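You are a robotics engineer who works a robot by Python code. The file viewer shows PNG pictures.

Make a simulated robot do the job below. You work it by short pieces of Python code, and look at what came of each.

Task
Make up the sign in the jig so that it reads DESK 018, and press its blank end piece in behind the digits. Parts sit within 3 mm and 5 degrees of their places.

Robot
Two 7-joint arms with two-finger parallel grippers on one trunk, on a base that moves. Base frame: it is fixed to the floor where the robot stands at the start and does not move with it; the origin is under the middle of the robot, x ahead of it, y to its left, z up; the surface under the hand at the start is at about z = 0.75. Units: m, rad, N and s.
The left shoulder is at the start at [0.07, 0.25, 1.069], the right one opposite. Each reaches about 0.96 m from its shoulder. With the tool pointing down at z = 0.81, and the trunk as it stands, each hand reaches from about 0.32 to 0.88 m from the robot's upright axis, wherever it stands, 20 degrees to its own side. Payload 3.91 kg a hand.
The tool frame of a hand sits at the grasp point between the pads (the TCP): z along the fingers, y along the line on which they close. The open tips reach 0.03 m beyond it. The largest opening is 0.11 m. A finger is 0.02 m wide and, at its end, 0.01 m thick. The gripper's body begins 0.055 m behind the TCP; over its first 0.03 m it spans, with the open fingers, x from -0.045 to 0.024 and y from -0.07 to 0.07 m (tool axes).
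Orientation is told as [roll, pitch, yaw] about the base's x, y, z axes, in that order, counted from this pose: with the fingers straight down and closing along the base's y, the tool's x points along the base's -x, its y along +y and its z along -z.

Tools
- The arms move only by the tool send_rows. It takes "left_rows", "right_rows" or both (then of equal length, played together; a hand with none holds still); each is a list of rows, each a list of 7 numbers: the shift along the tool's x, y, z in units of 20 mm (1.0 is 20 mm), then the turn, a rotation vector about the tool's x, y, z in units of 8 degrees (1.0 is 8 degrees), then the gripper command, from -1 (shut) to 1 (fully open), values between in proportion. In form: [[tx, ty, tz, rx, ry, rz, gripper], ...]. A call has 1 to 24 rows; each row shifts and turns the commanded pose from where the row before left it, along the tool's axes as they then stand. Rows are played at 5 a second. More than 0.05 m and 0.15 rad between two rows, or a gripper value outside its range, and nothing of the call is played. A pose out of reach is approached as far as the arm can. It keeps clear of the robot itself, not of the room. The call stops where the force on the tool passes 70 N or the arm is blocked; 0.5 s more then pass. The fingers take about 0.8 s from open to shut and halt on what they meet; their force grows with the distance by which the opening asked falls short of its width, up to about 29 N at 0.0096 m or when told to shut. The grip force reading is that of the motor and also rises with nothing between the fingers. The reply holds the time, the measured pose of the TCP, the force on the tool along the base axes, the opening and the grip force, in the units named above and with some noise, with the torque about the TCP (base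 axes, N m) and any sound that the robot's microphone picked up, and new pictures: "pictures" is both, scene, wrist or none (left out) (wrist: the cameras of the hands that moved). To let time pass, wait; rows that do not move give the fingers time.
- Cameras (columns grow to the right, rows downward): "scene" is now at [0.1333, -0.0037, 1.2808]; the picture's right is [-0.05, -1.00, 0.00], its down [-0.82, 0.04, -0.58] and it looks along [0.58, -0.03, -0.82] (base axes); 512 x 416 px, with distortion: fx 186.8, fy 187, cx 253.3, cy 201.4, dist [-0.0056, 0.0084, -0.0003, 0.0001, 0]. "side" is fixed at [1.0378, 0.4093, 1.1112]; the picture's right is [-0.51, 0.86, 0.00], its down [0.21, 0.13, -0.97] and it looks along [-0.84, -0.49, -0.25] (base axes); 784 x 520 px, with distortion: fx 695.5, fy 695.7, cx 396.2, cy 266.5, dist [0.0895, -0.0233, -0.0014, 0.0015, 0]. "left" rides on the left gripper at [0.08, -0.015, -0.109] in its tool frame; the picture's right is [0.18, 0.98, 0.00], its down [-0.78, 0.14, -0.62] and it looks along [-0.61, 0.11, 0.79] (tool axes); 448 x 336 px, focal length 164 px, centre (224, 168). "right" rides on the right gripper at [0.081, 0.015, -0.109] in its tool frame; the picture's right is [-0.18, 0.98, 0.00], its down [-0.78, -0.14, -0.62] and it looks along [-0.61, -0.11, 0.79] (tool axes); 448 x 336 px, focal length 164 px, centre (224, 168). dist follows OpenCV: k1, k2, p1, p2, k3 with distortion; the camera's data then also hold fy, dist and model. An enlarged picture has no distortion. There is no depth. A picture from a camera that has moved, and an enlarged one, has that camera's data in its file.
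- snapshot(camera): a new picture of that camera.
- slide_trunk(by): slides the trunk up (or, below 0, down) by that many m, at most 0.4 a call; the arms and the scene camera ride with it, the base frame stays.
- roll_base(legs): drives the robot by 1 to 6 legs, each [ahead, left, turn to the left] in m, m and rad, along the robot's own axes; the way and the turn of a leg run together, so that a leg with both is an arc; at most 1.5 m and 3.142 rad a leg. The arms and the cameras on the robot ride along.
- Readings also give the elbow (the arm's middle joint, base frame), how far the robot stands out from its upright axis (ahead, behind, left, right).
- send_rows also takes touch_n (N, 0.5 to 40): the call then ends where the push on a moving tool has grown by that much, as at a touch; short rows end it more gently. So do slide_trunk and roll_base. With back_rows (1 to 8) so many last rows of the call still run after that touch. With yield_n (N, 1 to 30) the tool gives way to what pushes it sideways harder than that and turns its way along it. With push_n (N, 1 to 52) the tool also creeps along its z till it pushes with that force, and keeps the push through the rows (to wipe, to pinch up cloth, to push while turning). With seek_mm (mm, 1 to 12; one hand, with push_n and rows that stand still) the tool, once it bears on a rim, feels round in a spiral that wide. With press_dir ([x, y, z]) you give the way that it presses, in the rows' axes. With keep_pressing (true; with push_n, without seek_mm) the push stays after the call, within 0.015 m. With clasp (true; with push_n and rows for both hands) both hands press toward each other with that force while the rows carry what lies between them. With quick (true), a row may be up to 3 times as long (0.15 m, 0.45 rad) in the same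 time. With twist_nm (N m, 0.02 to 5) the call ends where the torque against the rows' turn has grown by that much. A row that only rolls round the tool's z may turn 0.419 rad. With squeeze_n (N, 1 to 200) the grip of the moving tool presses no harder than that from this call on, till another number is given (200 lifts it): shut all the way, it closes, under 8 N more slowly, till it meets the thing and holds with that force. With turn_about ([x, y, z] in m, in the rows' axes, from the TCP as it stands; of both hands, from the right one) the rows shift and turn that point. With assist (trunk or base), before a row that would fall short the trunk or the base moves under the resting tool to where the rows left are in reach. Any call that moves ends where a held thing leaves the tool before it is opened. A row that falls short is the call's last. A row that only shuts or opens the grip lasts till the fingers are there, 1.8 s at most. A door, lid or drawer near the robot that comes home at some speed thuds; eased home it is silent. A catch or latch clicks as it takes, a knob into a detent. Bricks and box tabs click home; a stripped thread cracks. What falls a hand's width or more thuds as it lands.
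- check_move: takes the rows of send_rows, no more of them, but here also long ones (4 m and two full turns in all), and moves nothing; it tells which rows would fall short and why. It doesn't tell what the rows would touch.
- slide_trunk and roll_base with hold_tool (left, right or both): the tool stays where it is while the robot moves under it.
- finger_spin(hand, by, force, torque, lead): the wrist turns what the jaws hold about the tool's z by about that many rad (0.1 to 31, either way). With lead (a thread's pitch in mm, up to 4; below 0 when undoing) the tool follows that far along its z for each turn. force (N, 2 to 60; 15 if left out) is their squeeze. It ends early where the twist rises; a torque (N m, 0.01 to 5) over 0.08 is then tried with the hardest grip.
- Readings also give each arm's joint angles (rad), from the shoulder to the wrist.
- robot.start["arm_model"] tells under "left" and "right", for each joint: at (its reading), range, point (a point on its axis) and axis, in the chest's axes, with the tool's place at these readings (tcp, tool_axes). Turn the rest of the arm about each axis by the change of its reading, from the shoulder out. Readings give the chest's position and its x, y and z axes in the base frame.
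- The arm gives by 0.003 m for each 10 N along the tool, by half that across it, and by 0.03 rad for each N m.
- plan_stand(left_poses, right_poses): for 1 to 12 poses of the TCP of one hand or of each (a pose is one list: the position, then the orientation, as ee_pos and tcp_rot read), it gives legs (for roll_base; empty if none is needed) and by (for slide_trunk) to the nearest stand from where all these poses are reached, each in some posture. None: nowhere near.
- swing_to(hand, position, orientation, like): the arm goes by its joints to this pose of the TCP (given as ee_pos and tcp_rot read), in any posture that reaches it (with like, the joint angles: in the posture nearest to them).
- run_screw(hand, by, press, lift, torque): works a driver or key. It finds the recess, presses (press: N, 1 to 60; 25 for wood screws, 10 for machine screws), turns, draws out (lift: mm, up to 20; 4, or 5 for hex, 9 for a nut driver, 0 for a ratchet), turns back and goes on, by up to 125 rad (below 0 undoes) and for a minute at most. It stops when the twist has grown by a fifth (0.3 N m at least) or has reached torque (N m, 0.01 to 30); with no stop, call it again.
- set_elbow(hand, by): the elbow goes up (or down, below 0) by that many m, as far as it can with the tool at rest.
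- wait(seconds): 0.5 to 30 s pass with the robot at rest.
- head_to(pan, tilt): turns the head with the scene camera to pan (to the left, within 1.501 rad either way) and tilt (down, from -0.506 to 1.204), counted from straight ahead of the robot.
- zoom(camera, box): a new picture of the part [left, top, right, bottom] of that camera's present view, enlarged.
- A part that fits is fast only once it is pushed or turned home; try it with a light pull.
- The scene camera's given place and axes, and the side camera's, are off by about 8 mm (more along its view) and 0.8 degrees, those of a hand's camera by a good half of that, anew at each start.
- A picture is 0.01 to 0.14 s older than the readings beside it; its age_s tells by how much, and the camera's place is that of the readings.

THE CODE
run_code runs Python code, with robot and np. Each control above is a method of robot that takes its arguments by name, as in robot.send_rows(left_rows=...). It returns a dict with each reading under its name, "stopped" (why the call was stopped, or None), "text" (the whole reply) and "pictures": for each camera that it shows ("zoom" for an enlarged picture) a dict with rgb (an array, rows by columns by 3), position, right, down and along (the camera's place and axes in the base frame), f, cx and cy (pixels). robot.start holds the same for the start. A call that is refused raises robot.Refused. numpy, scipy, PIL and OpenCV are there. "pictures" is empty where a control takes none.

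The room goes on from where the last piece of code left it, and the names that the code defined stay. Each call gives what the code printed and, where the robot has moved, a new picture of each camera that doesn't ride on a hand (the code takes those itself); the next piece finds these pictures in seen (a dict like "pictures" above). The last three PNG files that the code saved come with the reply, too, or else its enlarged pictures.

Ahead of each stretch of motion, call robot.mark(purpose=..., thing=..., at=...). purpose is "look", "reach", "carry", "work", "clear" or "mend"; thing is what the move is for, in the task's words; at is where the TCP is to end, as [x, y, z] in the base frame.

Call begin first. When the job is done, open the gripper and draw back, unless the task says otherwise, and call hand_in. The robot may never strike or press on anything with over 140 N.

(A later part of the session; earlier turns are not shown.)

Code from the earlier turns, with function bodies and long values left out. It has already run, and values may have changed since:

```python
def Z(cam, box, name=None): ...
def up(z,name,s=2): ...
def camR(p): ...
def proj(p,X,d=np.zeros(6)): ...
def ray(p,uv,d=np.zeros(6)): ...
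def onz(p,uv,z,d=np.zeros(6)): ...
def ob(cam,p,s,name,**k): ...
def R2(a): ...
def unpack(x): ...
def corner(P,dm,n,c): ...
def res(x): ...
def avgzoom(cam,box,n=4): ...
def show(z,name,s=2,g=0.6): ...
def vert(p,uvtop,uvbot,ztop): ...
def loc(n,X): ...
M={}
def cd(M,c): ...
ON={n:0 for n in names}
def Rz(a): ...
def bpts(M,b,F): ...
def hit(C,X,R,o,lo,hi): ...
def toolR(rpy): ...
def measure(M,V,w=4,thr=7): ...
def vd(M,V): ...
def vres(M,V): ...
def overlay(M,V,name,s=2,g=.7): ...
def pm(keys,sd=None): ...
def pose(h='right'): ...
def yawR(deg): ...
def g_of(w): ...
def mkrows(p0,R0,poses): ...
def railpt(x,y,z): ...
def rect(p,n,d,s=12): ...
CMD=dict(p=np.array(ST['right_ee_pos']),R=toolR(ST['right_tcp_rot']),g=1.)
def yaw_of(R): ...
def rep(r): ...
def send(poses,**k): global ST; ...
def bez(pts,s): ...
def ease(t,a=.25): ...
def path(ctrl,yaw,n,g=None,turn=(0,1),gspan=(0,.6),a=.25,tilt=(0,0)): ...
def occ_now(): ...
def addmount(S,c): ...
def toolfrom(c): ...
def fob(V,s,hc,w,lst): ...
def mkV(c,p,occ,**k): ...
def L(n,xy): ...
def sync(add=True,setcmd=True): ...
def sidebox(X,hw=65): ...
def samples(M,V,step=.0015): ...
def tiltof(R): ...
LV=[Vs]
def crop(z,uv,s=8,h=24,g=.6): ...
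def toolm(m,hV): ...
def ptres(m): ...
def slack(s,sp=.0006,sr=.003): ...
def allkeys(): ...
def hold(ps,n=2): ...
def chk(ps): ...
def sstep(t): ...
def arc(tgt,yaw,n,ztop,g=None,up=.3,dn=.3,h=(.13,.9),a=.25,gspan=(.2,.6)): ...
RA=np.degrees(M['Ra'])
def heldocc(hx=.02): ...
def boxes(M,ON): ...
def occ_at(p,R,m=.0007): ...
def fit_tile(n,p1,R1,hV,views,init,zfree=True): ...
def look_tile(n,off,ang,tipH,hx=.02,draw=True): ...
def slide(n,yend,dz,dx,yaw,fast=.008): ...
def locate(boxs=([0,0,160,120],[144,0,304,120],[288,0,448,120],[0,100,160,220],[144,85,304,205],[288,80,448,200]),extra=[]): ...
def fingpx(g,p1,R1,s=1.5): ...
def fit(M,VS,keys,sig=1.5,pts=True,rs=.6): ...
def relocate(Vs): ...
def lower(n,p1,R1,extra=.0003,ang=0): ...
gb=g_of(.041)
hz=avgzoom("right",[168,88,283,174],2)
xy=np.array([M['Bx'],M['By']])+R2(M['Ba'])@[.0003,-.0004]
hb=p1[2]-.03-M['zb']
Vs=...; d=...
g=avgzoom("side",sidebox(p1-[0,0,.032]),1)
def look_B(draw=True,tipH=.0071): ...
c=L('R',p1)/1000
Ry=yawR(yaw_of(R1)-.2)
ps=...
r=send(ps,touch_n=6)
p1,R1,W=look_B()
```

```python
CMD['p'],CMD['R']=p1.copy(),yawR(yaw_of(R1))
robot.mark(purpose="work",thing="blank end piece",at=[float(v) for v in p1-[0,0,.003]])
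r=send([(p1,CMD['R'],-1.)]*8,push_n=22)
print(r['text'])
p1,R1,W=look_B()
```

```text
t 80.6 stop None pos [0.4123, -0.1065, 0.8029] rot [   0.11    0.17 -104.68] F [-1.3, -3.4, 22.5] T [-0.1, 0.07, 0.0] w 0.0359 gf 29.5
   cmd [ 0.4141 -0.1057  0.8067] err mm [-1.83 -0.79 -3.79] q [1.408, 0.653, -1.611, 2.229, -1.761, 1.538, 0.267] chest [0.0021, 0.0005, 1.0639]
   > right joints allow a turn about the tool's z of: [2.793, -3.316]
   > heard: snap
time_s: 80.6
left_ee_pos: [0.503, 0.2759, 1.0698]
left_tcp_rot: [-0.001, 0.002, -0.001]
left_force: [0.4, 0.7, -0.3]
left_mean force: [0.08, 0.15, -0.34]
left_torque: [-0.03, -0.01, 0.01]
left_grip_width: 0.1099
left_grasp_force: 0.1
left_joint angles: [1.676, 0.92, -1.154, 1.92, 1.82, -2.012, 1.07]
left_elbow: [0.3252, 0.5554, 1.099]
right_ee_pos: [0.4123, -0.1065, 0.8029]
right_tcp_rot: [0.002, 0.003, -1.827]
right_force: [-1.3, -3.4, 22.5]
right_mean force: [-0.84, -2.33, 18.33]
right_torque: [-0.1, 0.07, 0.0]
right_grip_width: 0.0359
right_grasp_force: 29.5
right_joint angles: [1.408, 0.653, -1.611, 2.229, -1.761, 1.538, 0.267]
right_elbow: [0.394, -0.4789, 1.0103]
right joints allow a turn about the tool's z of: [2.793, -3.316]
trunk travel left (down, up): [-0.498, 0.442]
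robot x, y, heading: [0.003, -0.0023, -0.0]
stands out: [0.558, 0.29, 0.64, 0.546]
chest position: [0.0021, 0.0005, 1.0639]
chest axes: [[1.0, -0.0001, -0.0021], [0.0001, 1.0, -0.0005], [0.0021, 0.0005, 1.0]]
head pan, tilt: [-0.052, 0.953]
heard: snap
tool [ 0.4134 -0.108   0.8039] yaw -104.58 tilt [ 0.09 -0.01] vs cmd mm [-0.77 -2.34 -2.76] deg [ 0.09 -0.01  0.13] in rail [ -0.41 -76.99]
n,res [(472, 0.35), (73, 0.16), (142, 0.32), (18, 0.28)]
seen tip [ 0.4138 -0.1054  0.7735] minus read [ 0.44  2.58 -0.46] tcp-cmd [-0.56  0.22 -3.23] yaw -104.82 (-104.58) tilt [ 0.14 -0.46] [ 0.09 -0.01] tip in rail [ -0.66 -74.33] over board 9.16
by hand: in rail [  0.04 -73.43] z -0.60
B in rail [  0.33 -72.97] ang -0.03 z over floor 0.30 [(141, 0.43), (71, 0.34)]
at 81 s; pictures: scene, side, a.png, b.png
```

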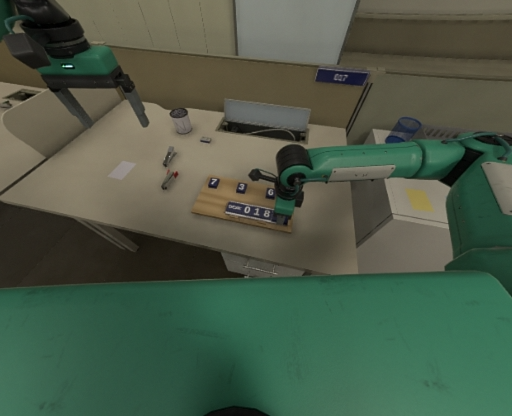

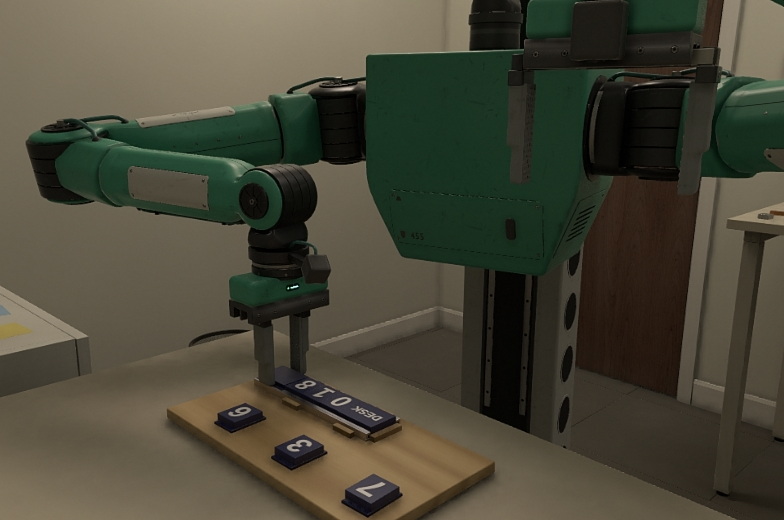

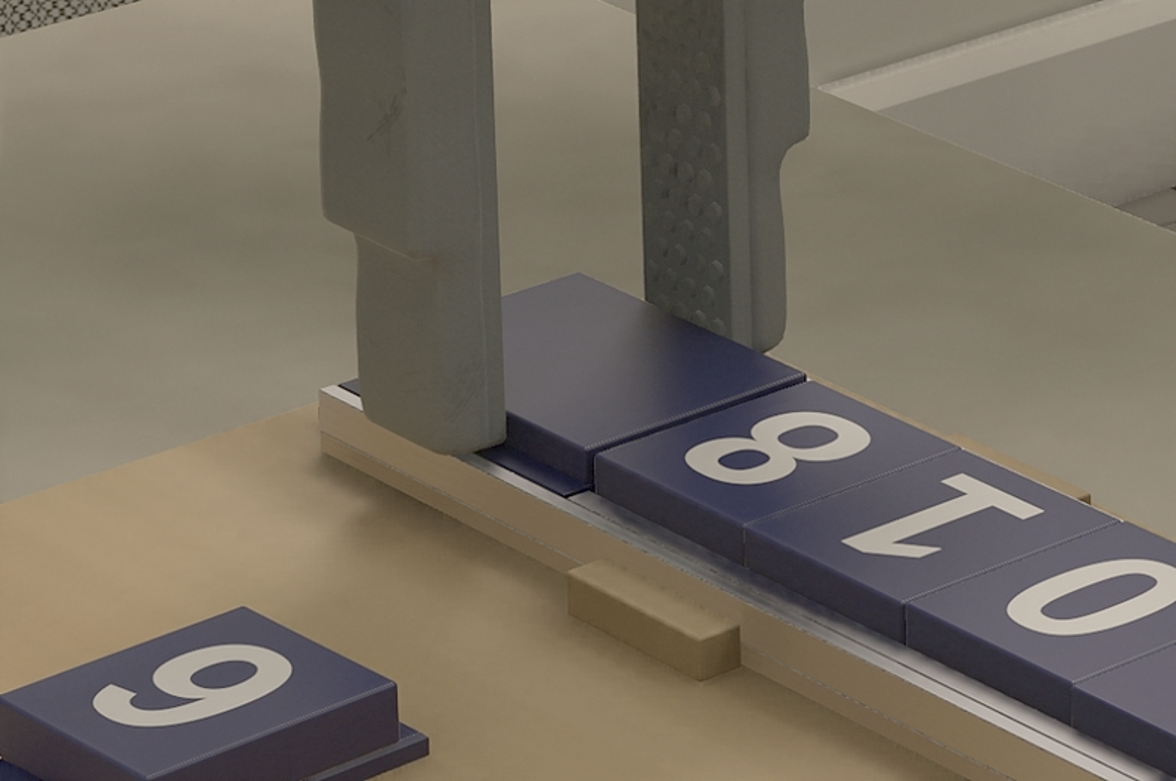

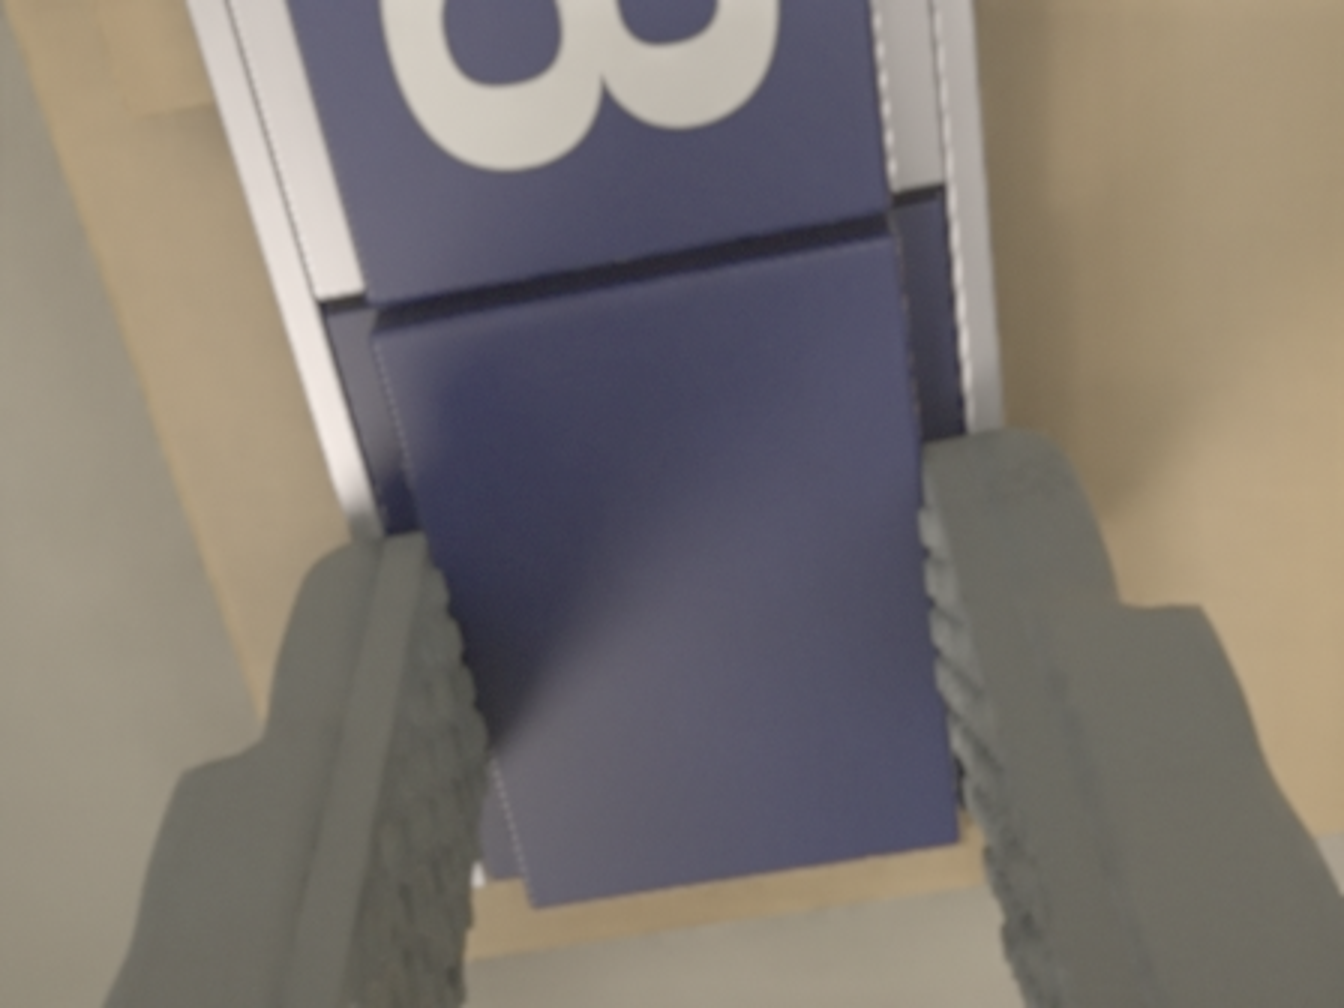

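```python
CMD['p'],CMD['R']=p1.copy(),yawR(yaw_of(R1)); pb=p1.copy()
Ry=CMD['R']
r=send([(pb+[0,0,.0012],Ry,-1.)]*3); fz=r.get('right_mean force',r['right_force'])[2]; print(r.get('right_mean force'))
fz=min(fz,r['right_force'][2])
if fz>-1.5:
    dz=(fz+3)*.0003; q=CMD['p'].copy(); print('dz',dz)
    r=send([(q+[0,0,dz*s],Ry,-1.) for s in (.3,.6,.85,1,1,1,1)]); print(r.get('right_mean force'))
p1,R1,W=look_B()
```

```text
t 81.3 stop None pos [0.4127, -0.1067, 0.803] rot [   0.06    0.11 -104.56] F [-1.3, -0.6, 17.9] T [-0.03, 0.05, -0.01] w 0.0359 gf 29.2
   cmd [ 0.4136 -0.1055  0.8047] err mm [-0.86 -1.21 -1.67] q [1.408, 0.654, -1.611, 2.229, -1.761, 1.538, 0.264] chest [0.0025, 0.0008, 1.0638]
   > right joints allow a turn about the tool's z of: [2.793, -3.316]
[-1.72, -0.91, 16.25]
dz 0.005775
t 82.8 stop None pos [0.4127, -0.107, 0.8031] rot [   0.06    0.11 -104.56] F [-0.2, 1.3, 1.4] T [0.0, -0.07, 0.05] w 0.0359 gf 29.2
   cmd [ 0.4136 -0.1055  0.8104] err mm [-0.86 -1.51 -7.34] q [1.408, 0.656, -1.609, 2.232, -1.759, 1.539, 0.265] chest [0.003, 0.0013, 1.0627]
   > right joints allow a turn about the tool's z of: [2.793, -3.316]
[0.13, 1.41, 1.23]
tool [ 0.4137 -0.1084  0.804 ] yaw -104.54 tilt [0.12 0.08] vs cmd mm [ 0.12 -2.96 -6.43] deg [0.12 0.08 0.29] in rail [  0.01 -77.29]
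n,res [(455, 0.4), (82, 0.46), (138, 0.37), (17, 0.4)]
seen tip [ 0.4137 -0.1054  0.7735] minus read [ 0.09  2.98 -0.5 ] tcp-cmd [-0.17 -0.01 -6.93] yaw -104.86 (-104.54) tilt [ 0.19 -0.65] [0.12 0.08] tip in rail [ -0.73 -74.33] over board 9.20
by hand: in rail [ -0.03 -73.43] z -0.55
B in rail [  0.25 -73.18] ang -0.11 z over floor 0.15 [(138, 0.54), (62, 0.51)]
at 83 s; pictures: scene, side, a.png, b.png
```

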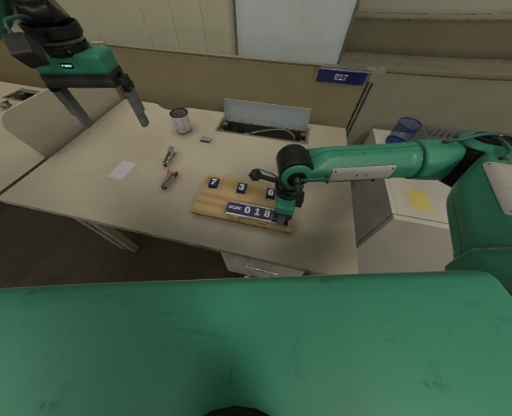

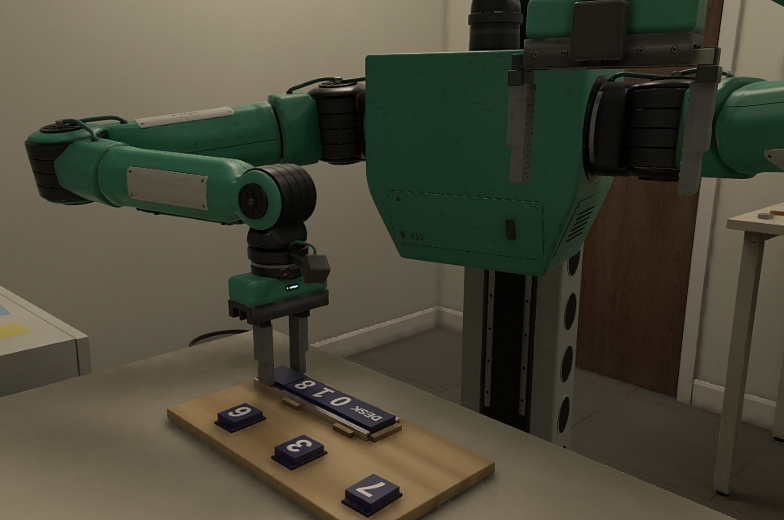

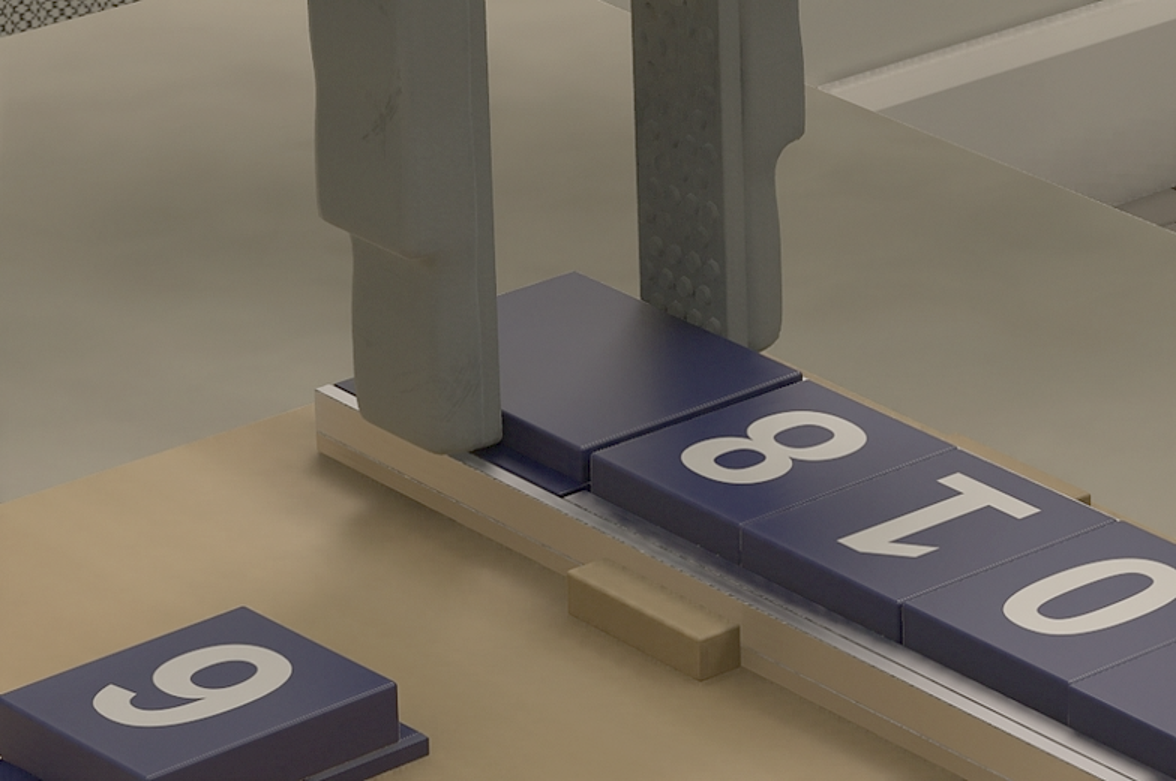

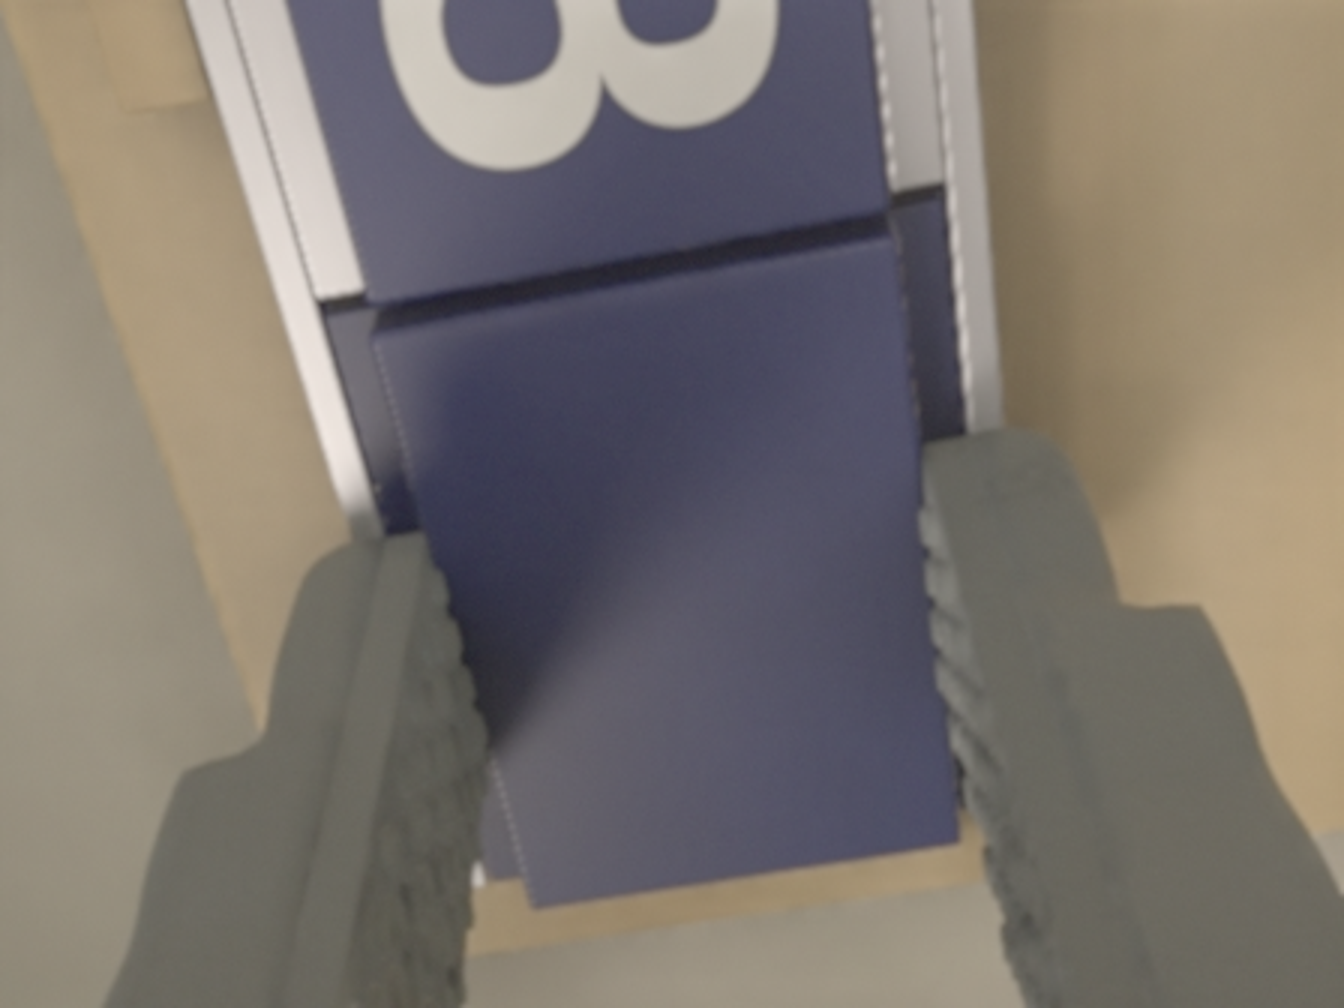

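```python
q0=CMD['p'].copy(); hprev=W[0]['p']; gprev=W[1]['p']
r=send([(q0+[0,0,.0017*s],Ry,-1.) for s in (.5,1,1,1,1)]); print(r.get('right_mean force'))
p1,R1,W=look_B()
```

```text
t 83.9 stop None pos [0.4138, -0.1062, 0.8053] rot [  -0.23   -0.06 -104.62] F [0.3, -0.8, -1.3] T [-0.13, 0.02, -0.01] w 0.0359 gf 29.5
   cmd [ 0.4136 -0.1055  0.8121] err mm [ 0.24 -0.71 -6.84] q [1.412, 0.651, -1.607, 2.231, -1.754, 1.545, 0.269] chest [0.0032, 0.0011, 1.0627]
   > right joints allow a turn about the tool's z of: [2.793, -3.316]
[-0.11, -0.29, -1.24]
tool [ 0.413  -0.1064  0.8052] yaw -104.73 tilt [-0.04  0.17] vs cmd mm [-0.56 -0.96 -6.95] deg [-0.04  0.17  0.1 ] in rail [ -1.17 -75.54]
n,res [(442, 0.39), (76, 0.17), (115, 0.39), (16, 0.26)]
seen tip [ 0.4137 -0.1057  0.774 ] minus read [ 0.78  0.77 -1.24] tcp-cmd [-0.1  -0.12 -8.19] yaw -104.80 (-104.73) tilt [-0.17 -0.46] [-0.04  0.17] tip in rail [ -0.69 -74.64] over board 9.64
by hand: in rail [  0.01 -73.74] z -0.12
B in rail [  0.47 -72.89] ang -0.20 z over floor 1.55 [(128, 0.32), (73, 0.31)]
at 84 s; pictures: scene, side, a.png, b.png
```

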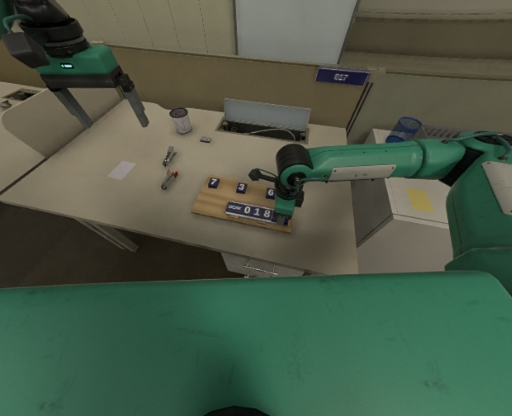

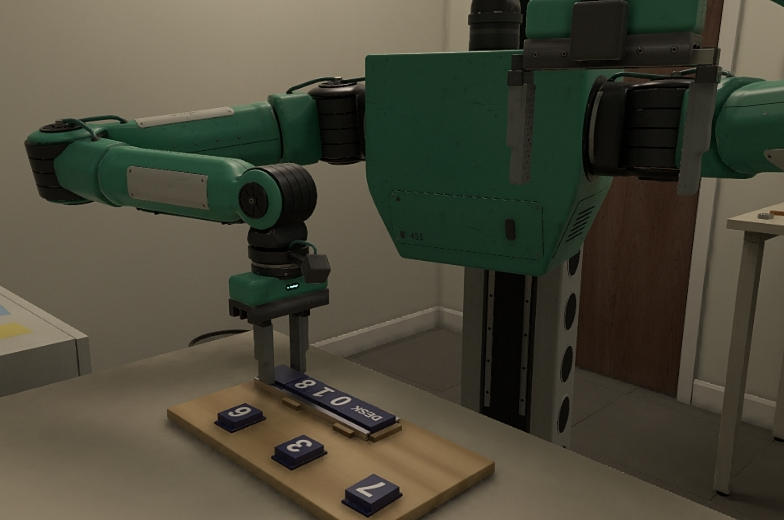

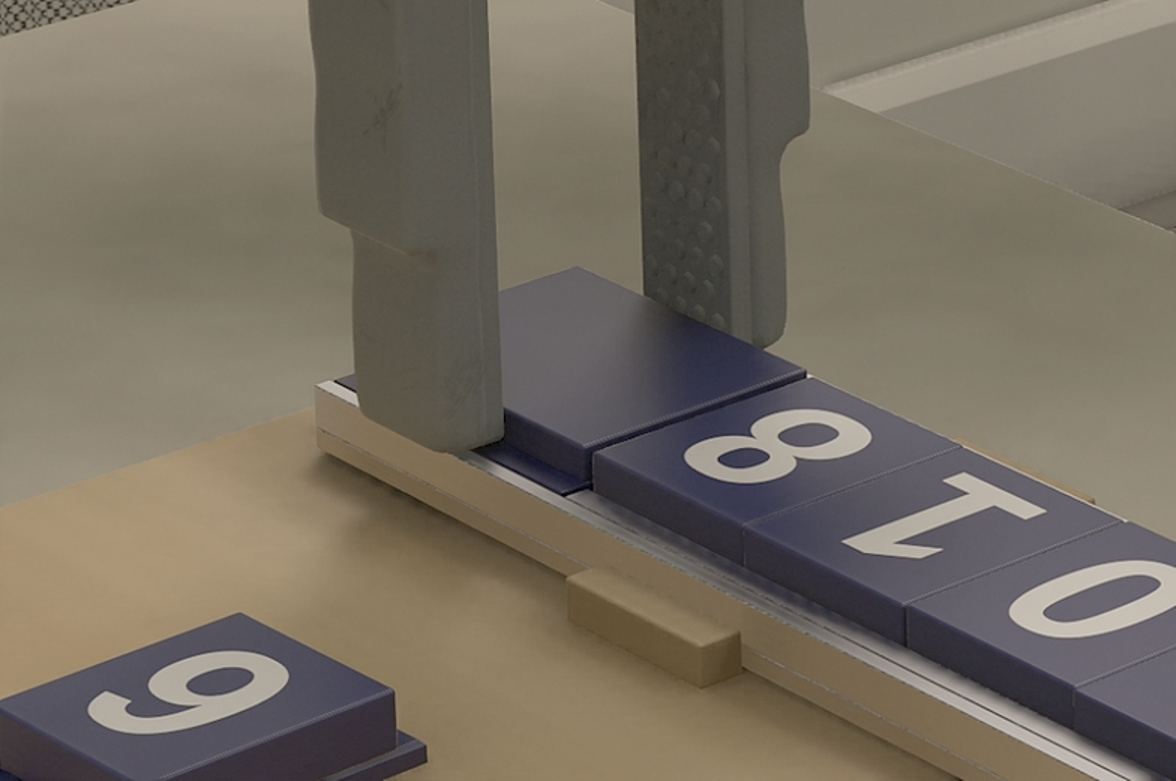

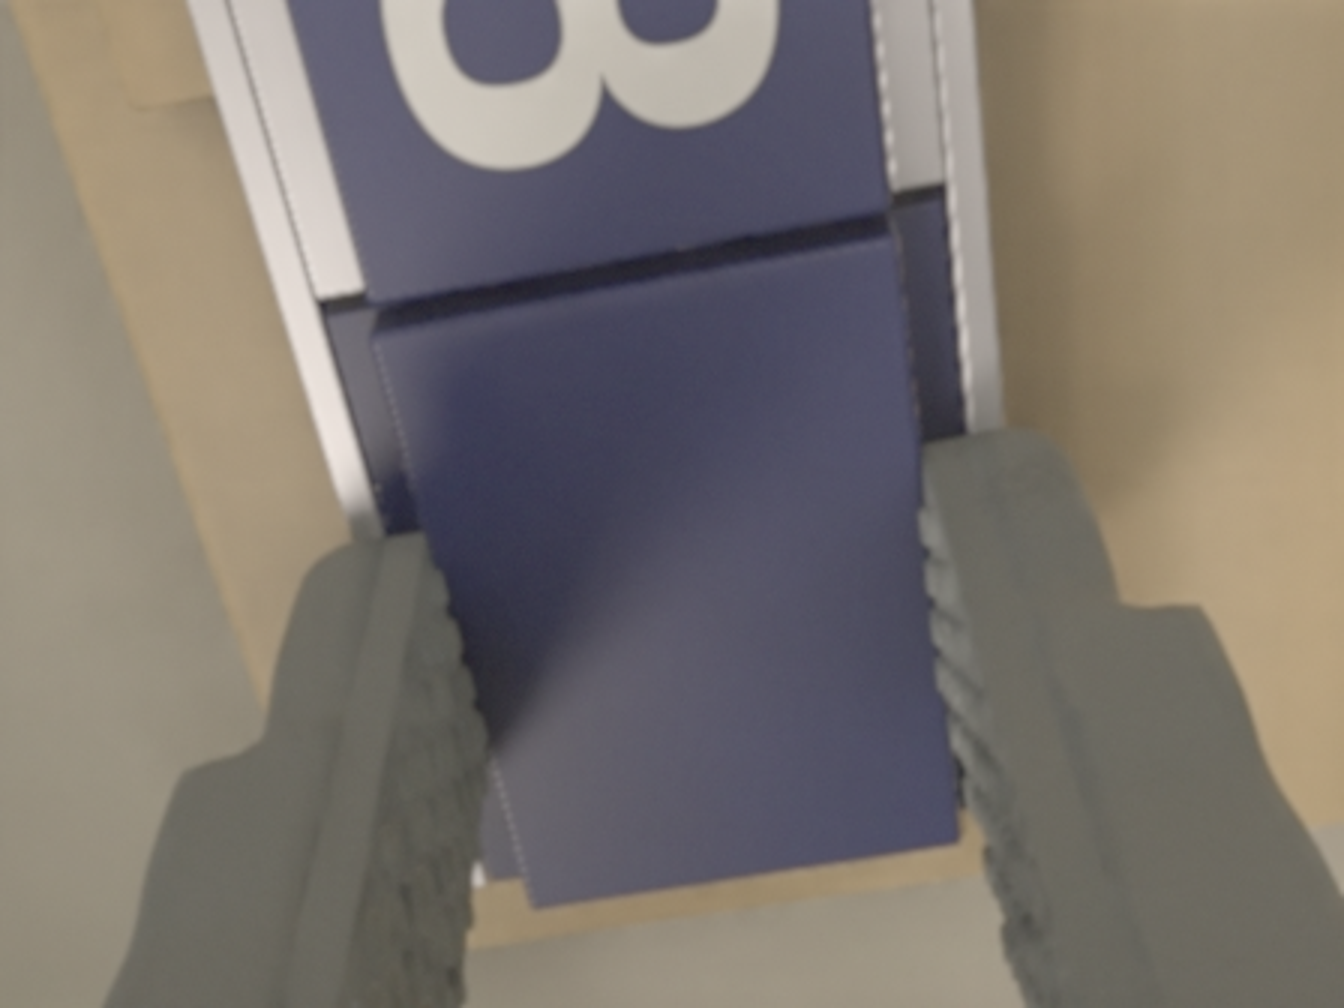

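```python
q1=CMD['p'].copy(); q=q1-[0,0,.002]
r=send([(q1-[0,0,.002*s],Ry,-1.) for s in (.5,1,1,1)]); print(r.get('right_mean force'))
tgt=q+[.02,-.06,.13]
robot.mark(purpose="clear",thing="blank end piece",at=[float(v) for v in tgt-[0,0,.007]])
g50=g_of(.05)
r=send([(q,Ry,g50)]*2); assert r['right_grip_width']>.045
r=send(path([q+[0,0,.05],q+[0,0,.09],tgt],yaw_of(Ry),10))
fa=avgzoom("scene",[218,180,298,245],2); show(fa,'a.png',2,.8)
fb=avgzoom("side",[250,350,410,456],2); show(fb,'b.png',2,.7)
ON['B']=1; qq=railpt(0,-.0731,0); M.update(Brx=qq[0],Bry=qq[1],Bra=M['Ra']-np.pi/2,Brz=0.)
fc=avgzoom("side",[200,350,440,520],1); overlay(M,mkV('side',fc,[]),'c.png',2)
```

```text
t 84.8 stop None pos [0.4145, -0.1078, 0.8038] rot [  -0.06    0.06 -104.62] F [-0.6, -2.0, 3.6] T [-0.03, -0.09, 0.02] w 0.0359 gf 28.8
   cmd [ 0.4136 -0.1055  0.8101] err mm [ 0.94 -2.31 -6.34] q [1.408, 0.653, -1.609, 2.231, -1.761, 1.541, 0.267] chest [0.0027, 0.001, 1.0628]
   > right joints allow a turn about the tool's z of: [2.793, -3.316]
[-0.68, -2.26, 3.66]
t 86.0 stop None pos [0.4147, -0.1066, 0.8034] rot [  -0.23    0.06 -104.74] F [-0.1, -0.2, -0.6] T [-0.03, -0.02, 0.01] w 0.0496 gf 0.1
   cmd [ 0.4136 -0.1055  0.8101] err mm [ 1.14 -1.11 -6.74] q [1.408, 0.653, -1.609, 2.229, -1.758, 1.541, 0.265] chest [0.0031, 0.0011, 1.0627]
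   > right joints allow a turn about the tool's z of: [2.793, -3.316]
t 88.3 stop None pos [0.434, -0.1691, 0.933] rot [  -0.11    0.17 -104.74] F [-0.2, -0.1, -0.6] T [0.02, -0.01, -0.02] w 0.0496 gf 0.0
   cmd [ 0.4336 -0.1655  0.9401] err mm [ 0.44 -3.61 -7.14] q [1.604, 0.82, -1.422, 2.232, -1.447, 1.689, 0.106] chest [0.0041, 0.0006, 1.0641]
   > right joints allow a turn about the tool's z of: [2.967, -3.142]
at 88 s; pictures: scene, side, a.png, b.png, c.png
```

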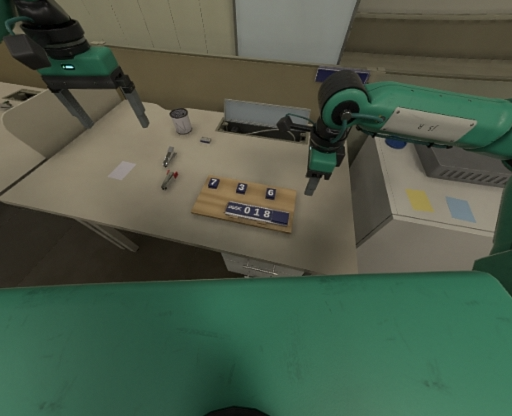

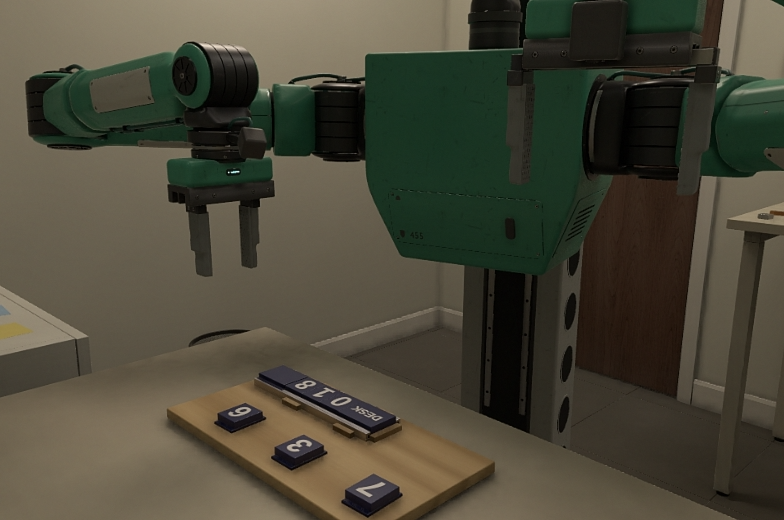

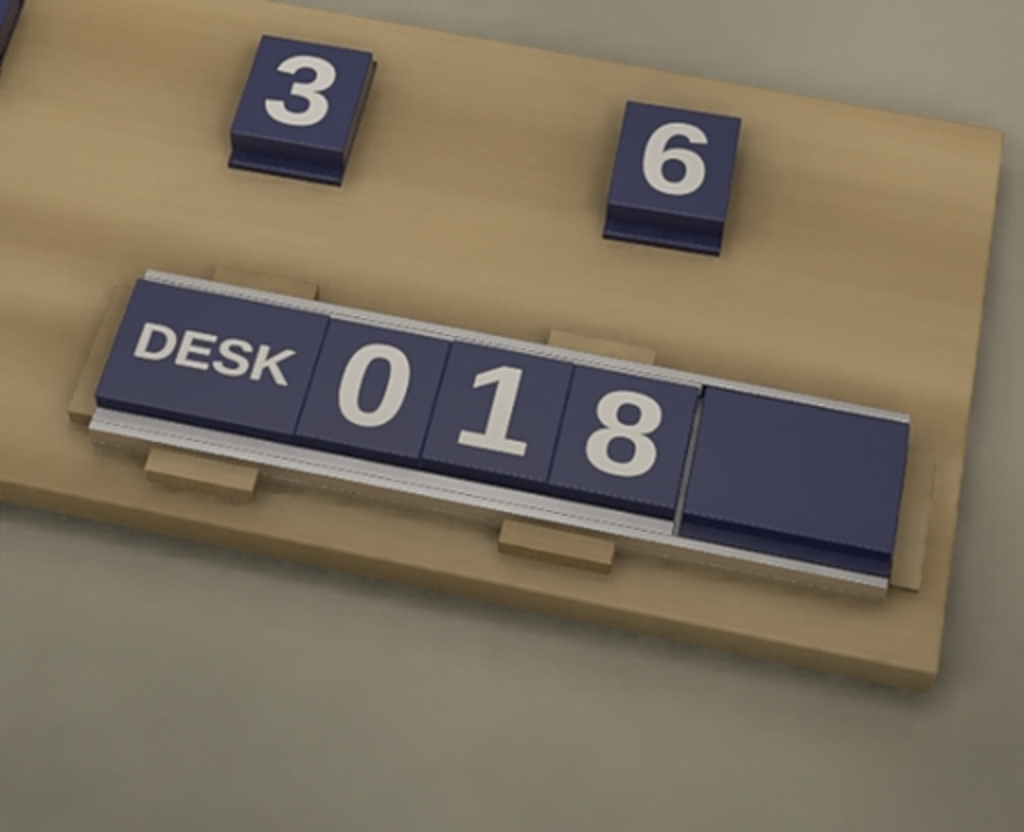

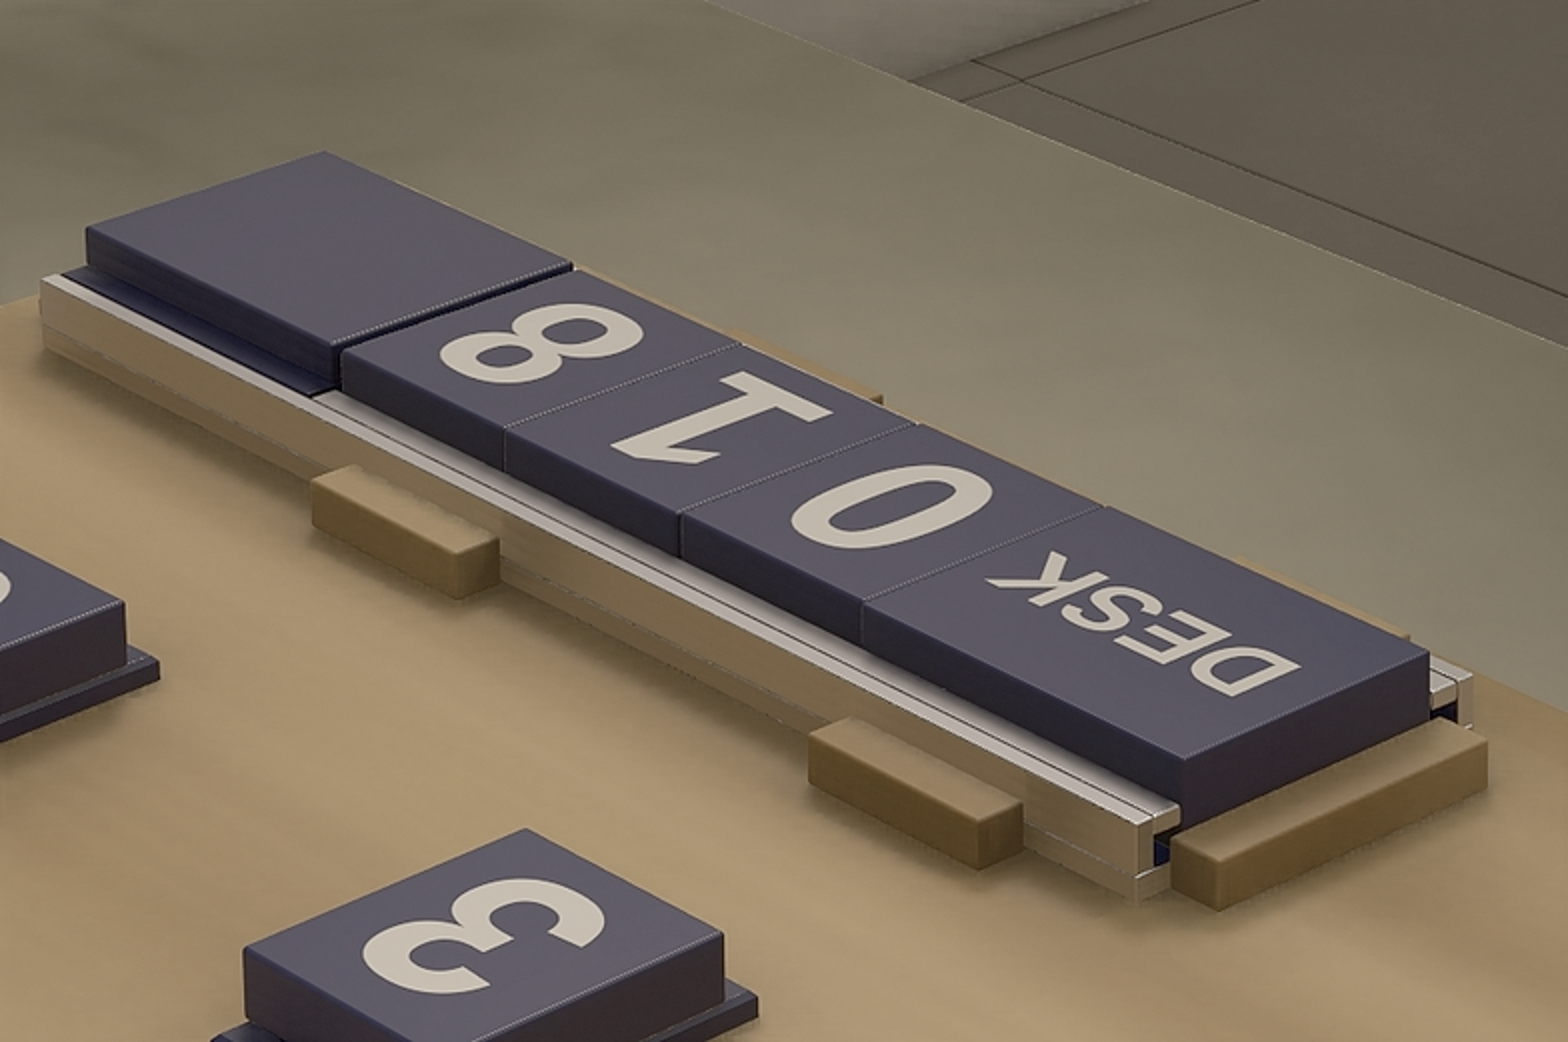

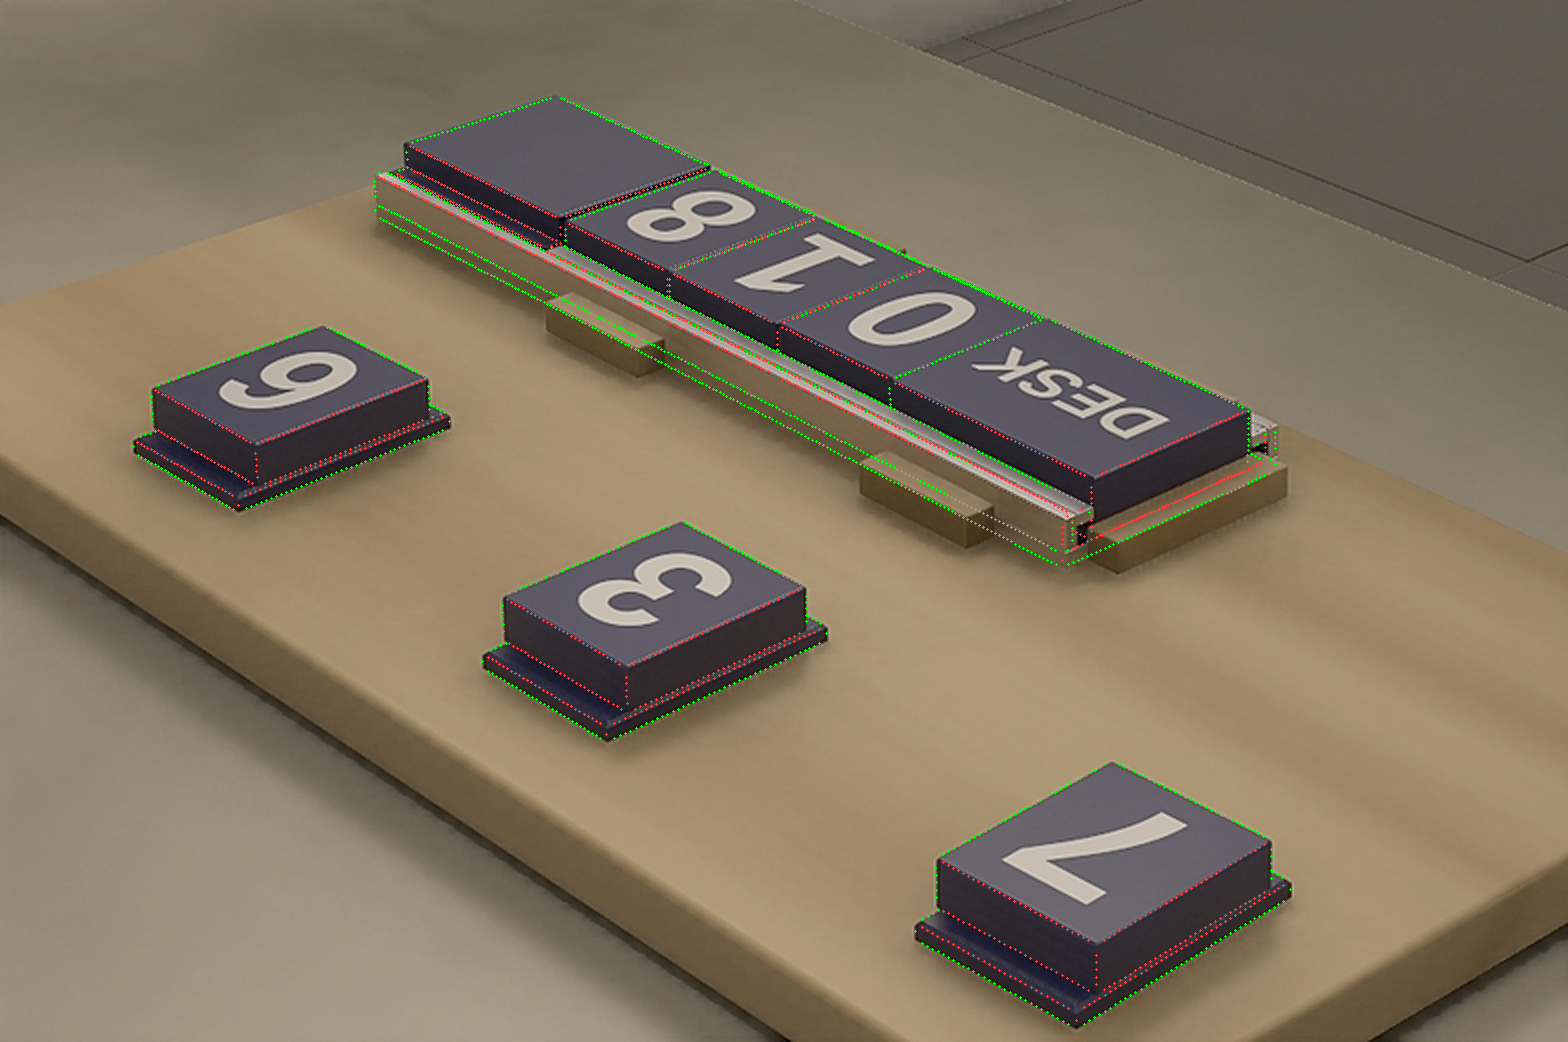

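Request:
hand_in()

```text
Handed in.
```

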